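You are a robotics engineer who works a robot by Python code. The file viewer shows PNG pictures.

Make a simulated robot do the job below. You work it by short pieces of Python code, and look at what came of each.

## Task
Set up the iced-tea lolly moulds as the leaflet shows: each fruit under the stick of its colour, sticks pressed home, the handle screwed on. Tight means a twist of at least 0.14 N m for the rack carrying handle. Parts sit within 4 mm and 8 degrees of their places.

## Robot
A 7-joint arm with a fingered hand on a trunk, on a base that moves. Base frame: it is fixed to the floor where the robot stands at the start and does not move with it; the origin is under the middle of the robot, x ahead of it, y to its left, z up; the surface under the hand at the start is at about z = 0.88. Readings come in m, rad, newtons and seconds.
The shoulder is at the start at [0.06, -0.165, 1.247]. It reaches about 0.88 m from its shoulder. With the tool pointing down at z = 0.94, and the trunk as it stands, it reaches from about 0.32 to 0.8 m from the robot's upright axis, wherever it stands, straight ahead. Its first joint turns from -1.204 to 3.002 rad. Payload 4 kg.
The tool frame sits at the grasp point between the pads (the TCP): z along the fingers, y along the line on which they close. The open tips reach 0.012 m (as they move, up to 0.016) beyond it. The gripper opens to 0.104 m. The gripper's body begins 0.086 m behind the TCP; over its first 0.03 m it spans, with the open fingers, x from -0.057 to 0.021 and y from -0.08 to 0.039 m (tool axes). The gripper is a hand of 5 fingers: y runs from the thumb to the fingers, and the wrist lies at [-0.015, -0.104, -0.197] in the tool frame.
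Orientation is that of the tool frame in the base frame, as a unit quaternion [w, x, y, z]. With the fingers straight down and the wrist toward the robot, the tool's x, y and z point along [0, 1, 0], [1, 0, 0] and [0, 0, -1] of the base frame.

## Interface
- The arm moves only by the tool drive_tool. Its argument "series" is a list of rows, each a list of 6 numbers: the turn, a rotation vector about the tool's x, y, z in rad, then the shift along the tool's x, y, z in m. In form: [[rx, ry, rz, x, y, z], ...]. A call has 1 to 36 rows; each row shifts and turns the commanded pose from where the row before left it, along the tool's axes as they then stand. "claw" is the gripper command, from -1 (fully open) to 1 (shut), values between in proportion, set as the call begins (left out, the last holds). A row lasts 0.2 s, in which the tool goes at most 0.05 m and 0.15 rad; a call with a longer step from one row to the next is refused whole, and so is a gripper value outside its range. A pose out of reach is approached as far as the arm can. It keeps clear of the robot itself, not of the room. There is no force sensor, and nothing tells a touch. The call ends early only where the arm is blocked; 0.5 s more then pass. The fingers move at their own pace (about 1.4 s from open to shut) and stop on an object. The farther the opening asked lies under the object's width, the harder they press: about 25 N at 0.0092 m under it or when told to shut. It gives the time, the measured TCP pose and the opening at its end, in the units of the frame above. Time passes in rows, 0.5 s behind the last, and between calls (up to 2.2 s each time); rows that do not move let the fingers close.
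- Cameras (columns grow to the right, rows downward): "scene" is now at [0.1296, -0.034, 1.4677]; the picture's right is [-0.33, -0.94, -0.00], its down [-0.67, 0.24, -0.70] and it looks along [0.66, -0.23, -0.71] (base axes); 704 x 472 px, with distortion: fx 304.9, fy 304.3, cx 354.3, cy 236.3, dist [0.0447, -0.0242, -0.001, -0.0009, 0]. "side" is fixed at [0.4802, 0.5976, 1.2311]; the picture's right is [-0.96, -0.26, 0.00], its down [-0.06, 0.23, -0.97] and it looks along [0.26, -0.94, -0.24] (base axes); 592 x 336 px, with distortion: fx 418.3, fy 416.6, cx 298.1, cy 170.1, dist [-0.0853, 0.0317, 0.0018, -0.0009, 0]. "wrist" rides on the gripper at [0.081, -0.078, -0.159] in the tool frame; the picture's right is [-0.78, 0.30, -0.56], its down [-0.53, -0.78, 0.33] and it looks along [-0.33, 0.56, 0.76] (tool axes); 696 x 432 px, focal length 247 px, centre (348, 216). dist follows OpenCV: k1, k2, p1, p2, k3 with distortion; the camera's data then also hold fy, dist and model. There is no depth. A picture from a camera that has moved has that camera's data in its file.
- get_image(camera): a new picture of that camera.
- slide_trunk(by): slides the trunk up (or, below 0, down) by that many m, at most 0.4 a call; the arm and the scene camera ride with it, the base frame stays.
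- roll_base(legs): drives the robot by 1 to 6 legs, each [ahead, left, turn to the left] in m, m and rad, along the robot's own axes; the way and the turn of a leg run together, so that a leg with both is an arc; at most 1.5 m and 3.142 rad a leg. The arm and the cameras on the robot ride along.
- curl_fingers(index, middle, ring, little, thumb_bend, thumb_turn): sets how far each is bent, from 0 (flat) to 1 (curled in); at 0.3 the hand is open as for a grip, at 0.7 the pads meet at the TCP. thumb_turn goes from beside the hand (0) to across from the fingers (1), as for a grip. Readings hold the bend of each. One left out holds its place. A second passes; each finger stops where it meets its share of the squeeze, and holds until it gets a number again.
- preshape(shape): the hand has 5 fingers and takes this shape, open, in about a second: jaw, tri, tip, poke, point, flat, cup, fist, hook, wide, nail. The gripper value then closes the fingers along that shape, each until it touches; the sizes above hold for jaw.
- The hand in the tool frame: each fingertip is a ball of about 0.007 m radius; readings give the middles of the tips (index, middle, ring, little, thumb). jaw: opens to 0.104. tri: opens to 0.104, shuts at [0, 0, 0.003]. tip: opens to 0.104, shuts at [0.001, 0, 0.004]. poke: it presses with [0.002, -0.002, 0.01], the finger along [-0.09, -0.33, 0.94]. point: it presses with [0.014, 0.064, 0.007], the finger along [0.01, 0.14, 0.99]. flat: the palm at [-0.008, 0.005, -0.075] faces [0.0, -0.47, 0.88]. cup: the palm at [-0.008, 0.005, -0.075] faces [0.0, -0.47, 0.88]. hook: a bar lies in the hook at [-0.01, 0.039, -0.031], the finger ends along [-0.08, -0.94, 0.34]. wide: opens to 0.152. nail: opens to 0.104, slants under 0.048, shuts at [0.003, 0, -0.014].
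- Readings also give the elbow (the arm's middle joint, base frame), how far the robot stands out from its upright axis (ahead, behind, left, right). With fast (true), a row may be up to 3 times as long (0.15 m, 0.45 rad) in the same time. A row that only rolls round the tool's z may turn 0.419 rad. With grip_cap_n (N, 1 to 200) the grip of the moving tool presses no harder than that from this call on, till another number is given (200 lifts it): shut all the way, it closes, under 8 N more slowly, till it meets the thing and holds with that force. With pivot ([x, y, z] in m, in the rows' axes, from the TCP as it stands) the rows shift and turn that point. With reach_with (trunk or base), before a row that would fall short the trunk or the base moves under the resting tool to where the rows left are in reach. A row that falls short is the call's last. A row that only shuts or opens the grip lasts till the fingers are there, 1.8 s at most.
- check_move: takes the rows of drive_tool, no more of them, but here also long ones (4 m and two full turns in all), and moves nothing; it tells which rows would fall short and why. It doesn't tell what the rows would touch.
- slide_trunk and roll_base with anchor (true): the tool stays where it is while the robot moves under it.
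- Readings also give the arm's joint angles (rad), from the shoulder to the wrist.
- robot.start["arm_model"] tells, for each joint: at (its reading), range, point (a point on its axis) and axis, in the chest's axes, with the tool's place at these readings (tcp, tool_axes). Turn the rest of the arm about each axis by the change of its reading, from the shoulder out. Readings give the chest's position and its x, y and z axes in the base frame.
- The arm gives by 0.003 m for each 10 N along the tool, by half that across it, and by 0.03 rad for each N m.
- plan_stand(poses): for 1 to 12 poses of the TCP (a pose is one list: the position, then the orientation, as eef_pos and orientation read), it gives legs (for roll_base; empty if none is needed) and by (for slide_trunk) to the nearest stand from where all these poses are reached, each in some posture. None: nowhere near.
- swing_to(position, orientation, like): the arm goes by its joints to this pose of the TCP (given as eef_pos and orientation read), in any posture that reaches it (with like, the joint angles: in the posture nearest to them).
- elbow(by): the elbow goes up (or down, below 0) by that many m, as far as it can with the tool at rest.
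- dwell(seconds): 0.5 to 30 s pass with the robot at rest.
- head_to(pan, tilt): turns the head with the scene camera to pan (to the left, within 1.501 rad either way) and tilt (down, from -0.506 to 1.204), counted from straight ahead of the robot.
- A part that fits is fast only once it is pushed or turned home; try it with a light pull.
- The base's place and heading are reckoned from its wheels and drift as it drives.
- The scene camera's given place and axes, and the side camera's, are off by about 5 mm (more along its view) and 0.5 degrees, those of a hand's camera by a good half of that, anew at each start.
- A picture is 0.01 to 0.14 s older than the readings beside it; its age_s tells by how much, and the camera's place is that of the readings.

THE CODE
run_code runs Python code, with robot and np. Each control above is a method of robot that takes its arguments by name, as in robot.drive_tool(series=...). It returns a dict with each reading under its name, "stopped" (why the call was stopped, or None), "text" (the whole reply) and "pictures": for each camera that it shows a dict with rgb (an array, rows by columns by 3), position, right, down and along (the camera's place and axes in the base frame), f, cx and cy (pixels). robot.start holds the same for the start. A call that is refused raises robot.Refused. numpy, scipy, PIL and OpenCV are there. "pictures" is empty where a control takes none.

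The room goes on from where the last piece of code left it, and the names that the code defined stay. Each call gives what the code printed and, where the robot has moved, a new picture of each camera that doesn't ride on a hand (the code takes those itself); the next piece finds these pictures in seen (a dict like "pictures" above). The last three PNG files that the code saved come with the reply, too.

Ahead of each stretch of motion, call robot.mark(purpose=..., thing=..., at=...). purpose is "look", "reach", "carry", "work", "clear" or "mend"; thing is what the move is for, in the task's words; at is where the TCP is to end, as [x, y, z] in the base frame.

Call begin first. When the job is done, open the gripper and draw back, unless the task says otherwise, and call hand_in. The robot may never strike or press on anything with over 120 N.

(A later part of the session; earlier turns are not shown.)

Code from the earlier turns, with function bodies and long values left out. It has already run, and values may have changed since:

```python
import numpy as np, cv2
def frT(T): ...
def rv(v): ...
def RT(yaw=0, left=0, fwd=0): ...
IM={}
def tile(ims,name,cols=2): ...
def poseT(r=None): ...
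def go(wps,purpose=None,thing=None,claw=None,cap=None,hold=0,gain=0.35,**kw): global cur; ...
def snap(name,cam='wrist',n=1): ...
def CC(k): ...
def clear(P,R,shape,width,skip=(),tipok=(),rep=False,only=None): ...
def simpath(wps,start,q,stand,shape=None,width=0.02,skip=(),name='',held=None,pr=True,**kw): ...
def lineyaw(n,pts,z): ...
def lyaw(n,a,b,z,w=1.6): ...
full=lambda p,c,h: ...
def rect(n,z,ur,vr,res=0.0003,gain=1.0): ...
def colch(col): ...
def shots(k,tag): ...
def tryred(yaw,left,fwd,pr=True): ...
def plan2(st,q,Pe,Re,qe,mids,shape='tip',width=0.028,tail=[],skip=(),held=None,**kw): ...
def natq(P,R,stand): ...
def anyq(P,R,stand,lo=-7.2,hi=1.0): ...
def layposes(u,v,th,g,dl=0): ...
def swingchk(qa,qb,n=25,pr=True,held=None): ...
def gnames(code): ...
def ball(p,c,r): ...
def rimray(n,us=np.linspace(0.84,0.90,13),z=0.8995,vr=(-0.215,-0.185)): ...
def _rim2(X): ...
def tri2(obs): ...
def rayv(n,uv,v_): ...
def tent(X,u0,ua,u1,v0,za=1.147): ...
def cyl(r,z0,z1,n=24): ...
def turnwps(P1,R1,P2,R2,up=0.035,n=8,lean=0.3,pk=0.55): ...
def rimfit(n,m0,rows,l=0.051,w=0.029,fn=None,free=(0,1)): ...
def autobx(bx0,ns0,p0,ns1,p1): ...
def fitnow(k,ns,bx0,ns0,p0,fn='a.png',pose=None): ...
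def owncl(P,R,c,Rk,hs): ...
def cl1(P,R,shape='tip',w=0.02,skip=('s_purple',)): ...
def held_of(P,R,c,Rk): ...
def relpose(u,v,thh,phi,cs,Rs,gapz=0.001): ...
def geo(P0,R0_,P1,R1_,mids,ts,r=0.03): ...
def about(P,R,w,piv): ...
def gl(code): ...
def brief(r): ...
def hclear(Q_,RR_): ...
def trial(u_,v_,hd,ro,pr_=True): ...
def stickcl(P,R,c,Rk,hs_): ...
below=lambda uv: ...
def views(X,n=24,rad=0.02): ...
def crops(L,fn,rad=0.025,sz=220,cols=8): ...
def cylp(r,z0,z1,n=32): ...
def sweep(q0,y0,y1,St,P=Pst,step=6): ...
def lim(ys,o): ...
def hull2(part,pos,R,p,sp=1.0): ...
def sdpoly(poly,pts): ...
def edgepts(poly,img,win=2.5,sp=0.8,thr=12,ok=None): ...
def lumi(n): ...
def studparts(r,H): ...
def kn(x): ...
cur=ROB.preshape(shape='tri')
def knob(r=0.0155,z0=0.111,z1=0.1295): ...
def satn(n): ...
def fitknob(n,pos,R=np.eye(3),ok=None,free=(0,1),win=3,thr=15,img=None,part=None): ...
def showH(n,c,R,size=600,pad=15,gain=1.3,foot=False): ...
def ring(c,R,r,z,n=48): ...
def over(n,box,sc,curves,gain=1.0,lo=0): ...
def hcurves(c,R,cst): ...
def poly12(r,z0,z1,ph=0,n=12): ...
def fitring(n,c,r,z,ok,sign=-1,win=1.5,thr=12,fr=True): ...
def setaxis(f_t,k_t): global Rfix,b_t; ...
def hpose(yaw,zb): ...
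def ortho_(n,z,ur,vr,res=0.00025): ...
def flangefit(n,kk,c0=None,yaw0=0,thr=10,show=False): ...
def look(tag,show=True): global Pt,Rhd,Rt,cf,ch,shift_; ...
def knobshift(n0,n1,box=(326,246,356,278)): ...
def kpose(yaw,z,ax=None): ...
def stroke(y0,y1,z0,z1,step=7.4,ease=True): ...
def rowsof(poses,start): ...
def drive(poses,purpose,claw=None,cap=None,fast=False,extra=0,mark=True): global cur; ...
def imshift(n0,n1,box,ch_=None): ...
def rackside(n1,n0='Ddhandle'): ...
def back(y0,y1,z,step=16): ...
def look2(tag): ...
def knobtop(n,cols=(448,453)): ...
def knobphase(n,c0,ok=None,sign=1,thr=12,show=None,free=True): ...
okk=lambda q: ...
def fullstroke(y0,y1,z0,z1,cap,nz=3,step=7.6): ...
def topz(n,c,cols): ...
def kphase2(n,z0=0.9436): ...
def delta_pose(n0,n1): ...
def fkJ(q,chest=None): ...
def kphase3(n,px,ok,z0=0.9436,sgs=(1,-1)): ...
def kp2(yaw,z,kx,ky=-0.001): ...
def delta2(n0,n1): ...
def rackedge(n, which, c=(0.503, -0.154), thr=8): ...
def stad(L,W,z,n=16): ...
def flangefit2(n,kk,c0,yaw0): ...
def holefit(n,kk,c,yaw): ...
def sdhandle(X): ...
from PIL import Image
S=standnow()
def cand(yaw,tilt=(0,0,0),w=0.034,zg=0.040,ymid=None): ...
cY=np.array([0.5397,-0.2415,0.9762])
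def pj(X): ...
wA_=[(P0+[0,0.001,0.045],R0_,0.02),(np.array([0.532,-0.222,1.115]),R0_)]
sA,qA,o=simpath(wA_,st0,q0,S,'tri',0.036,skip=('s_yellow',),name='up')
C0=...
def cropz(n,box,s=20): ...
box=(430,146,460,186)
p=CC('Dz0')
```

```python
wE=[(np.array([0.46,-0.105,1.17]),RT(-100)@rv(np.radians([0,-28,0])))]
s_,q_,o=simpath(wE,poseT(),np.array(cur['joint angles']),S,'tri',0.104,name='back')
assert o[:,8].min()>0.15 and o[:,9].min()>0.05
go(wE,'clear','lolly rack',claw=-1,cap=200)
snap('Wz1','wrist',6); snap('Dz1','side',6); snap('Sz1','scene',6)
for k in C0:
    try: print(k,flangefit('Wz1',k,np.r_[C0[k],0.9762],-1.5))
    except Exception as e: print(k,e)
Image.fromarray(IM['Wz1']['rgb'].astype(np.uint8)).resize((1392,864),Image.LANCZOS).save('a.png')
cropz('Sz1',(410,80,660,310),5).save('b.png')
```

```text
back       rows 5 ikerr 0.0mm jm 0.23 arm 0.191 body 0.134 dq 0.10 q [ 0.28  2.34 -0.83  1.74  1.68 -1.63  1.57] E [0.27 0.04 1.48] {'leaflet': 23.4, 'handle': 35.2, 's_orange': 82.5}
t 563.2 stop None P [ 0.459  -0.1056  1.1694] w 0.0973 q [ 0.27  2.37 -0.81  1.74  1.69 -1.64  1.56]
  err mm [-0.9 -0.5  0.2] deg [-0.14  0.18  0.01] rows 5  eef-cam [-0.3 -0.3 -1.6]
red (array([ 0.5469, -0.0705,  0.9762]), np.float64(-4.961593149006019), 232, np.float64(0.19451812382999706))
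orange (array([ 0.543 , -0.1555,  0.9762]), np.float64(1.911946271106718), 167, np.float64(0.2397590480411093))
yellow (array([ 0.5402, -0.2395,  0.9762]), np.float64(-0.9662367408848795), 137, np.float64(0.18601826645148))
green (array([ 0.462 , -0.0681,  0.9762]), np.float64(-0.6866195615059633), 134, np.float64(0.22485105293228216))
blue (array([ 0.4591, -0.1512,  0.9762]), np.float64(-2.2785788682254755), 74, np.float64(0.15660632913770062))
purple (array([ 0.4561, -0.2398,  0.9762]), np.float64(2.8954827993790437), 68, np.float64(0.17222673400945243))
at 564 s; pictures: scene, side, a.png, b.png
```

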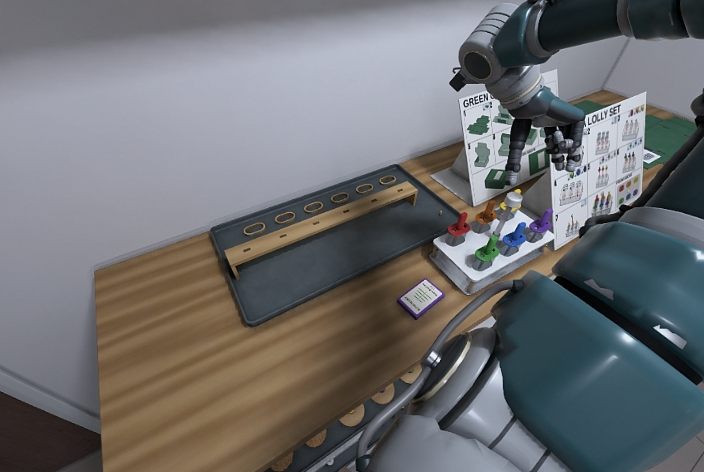

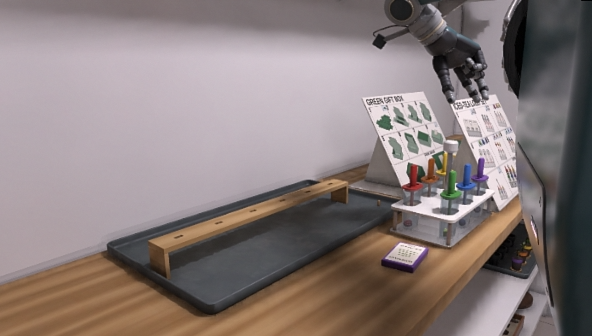

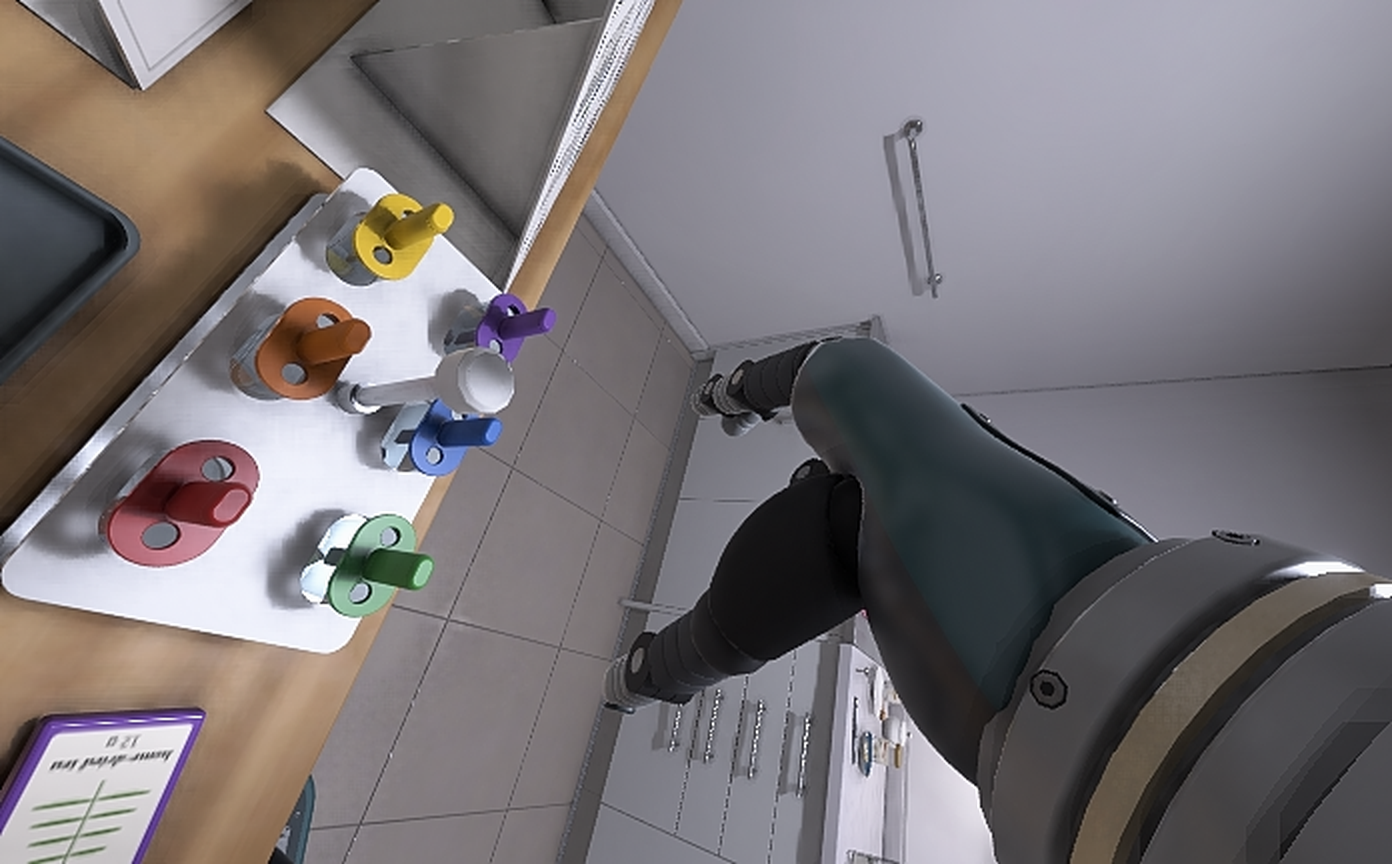

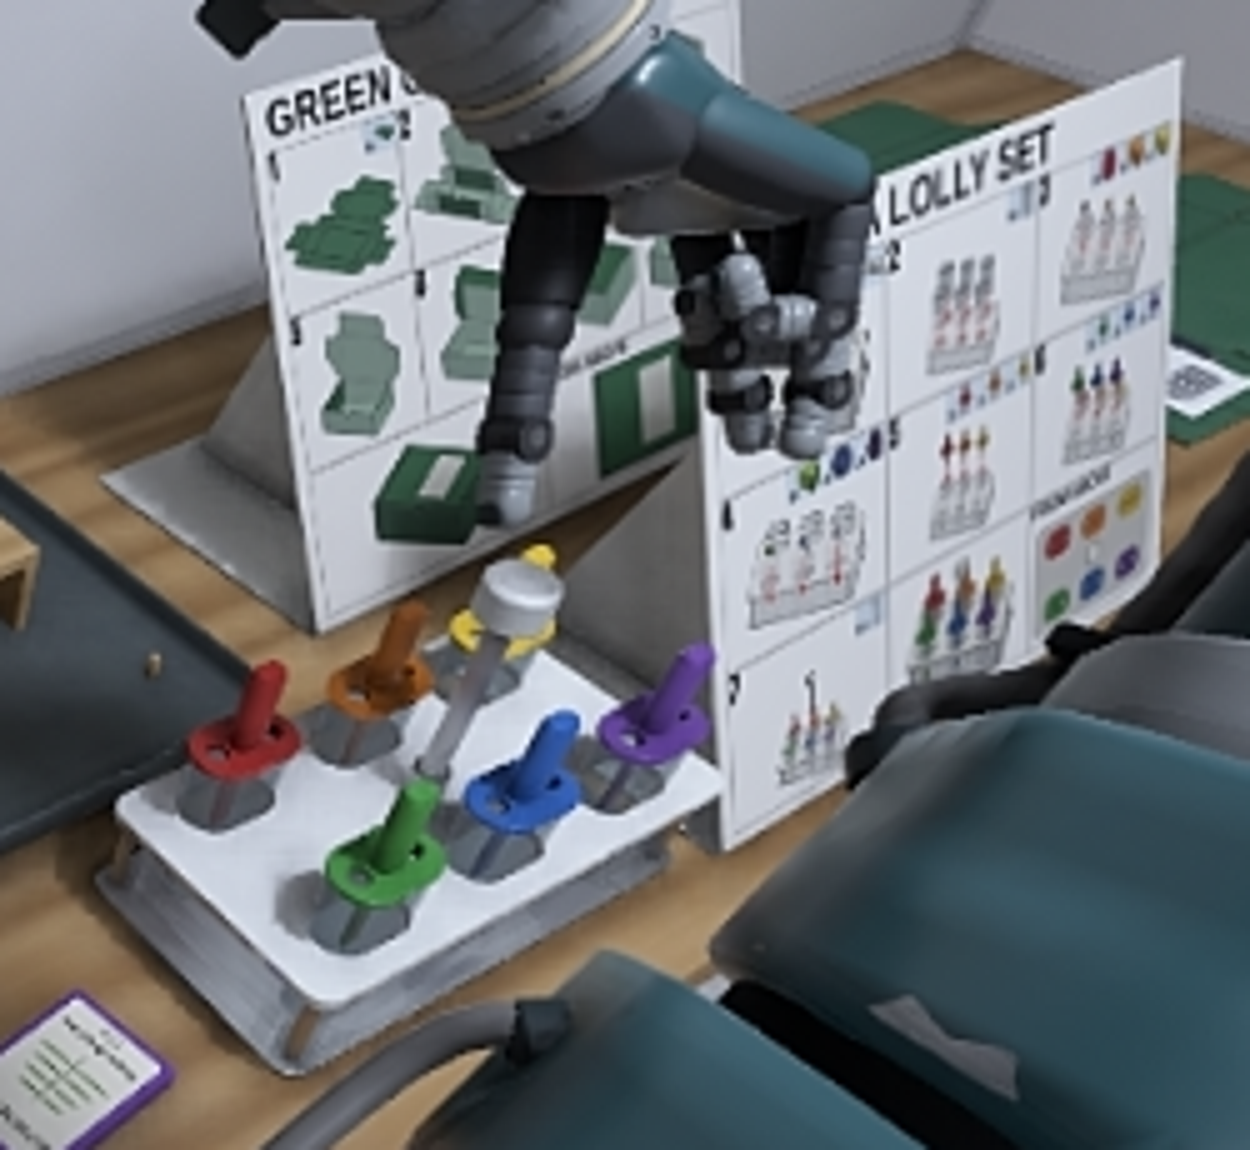

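Request:
hand_in()

```text
Handed in.
```

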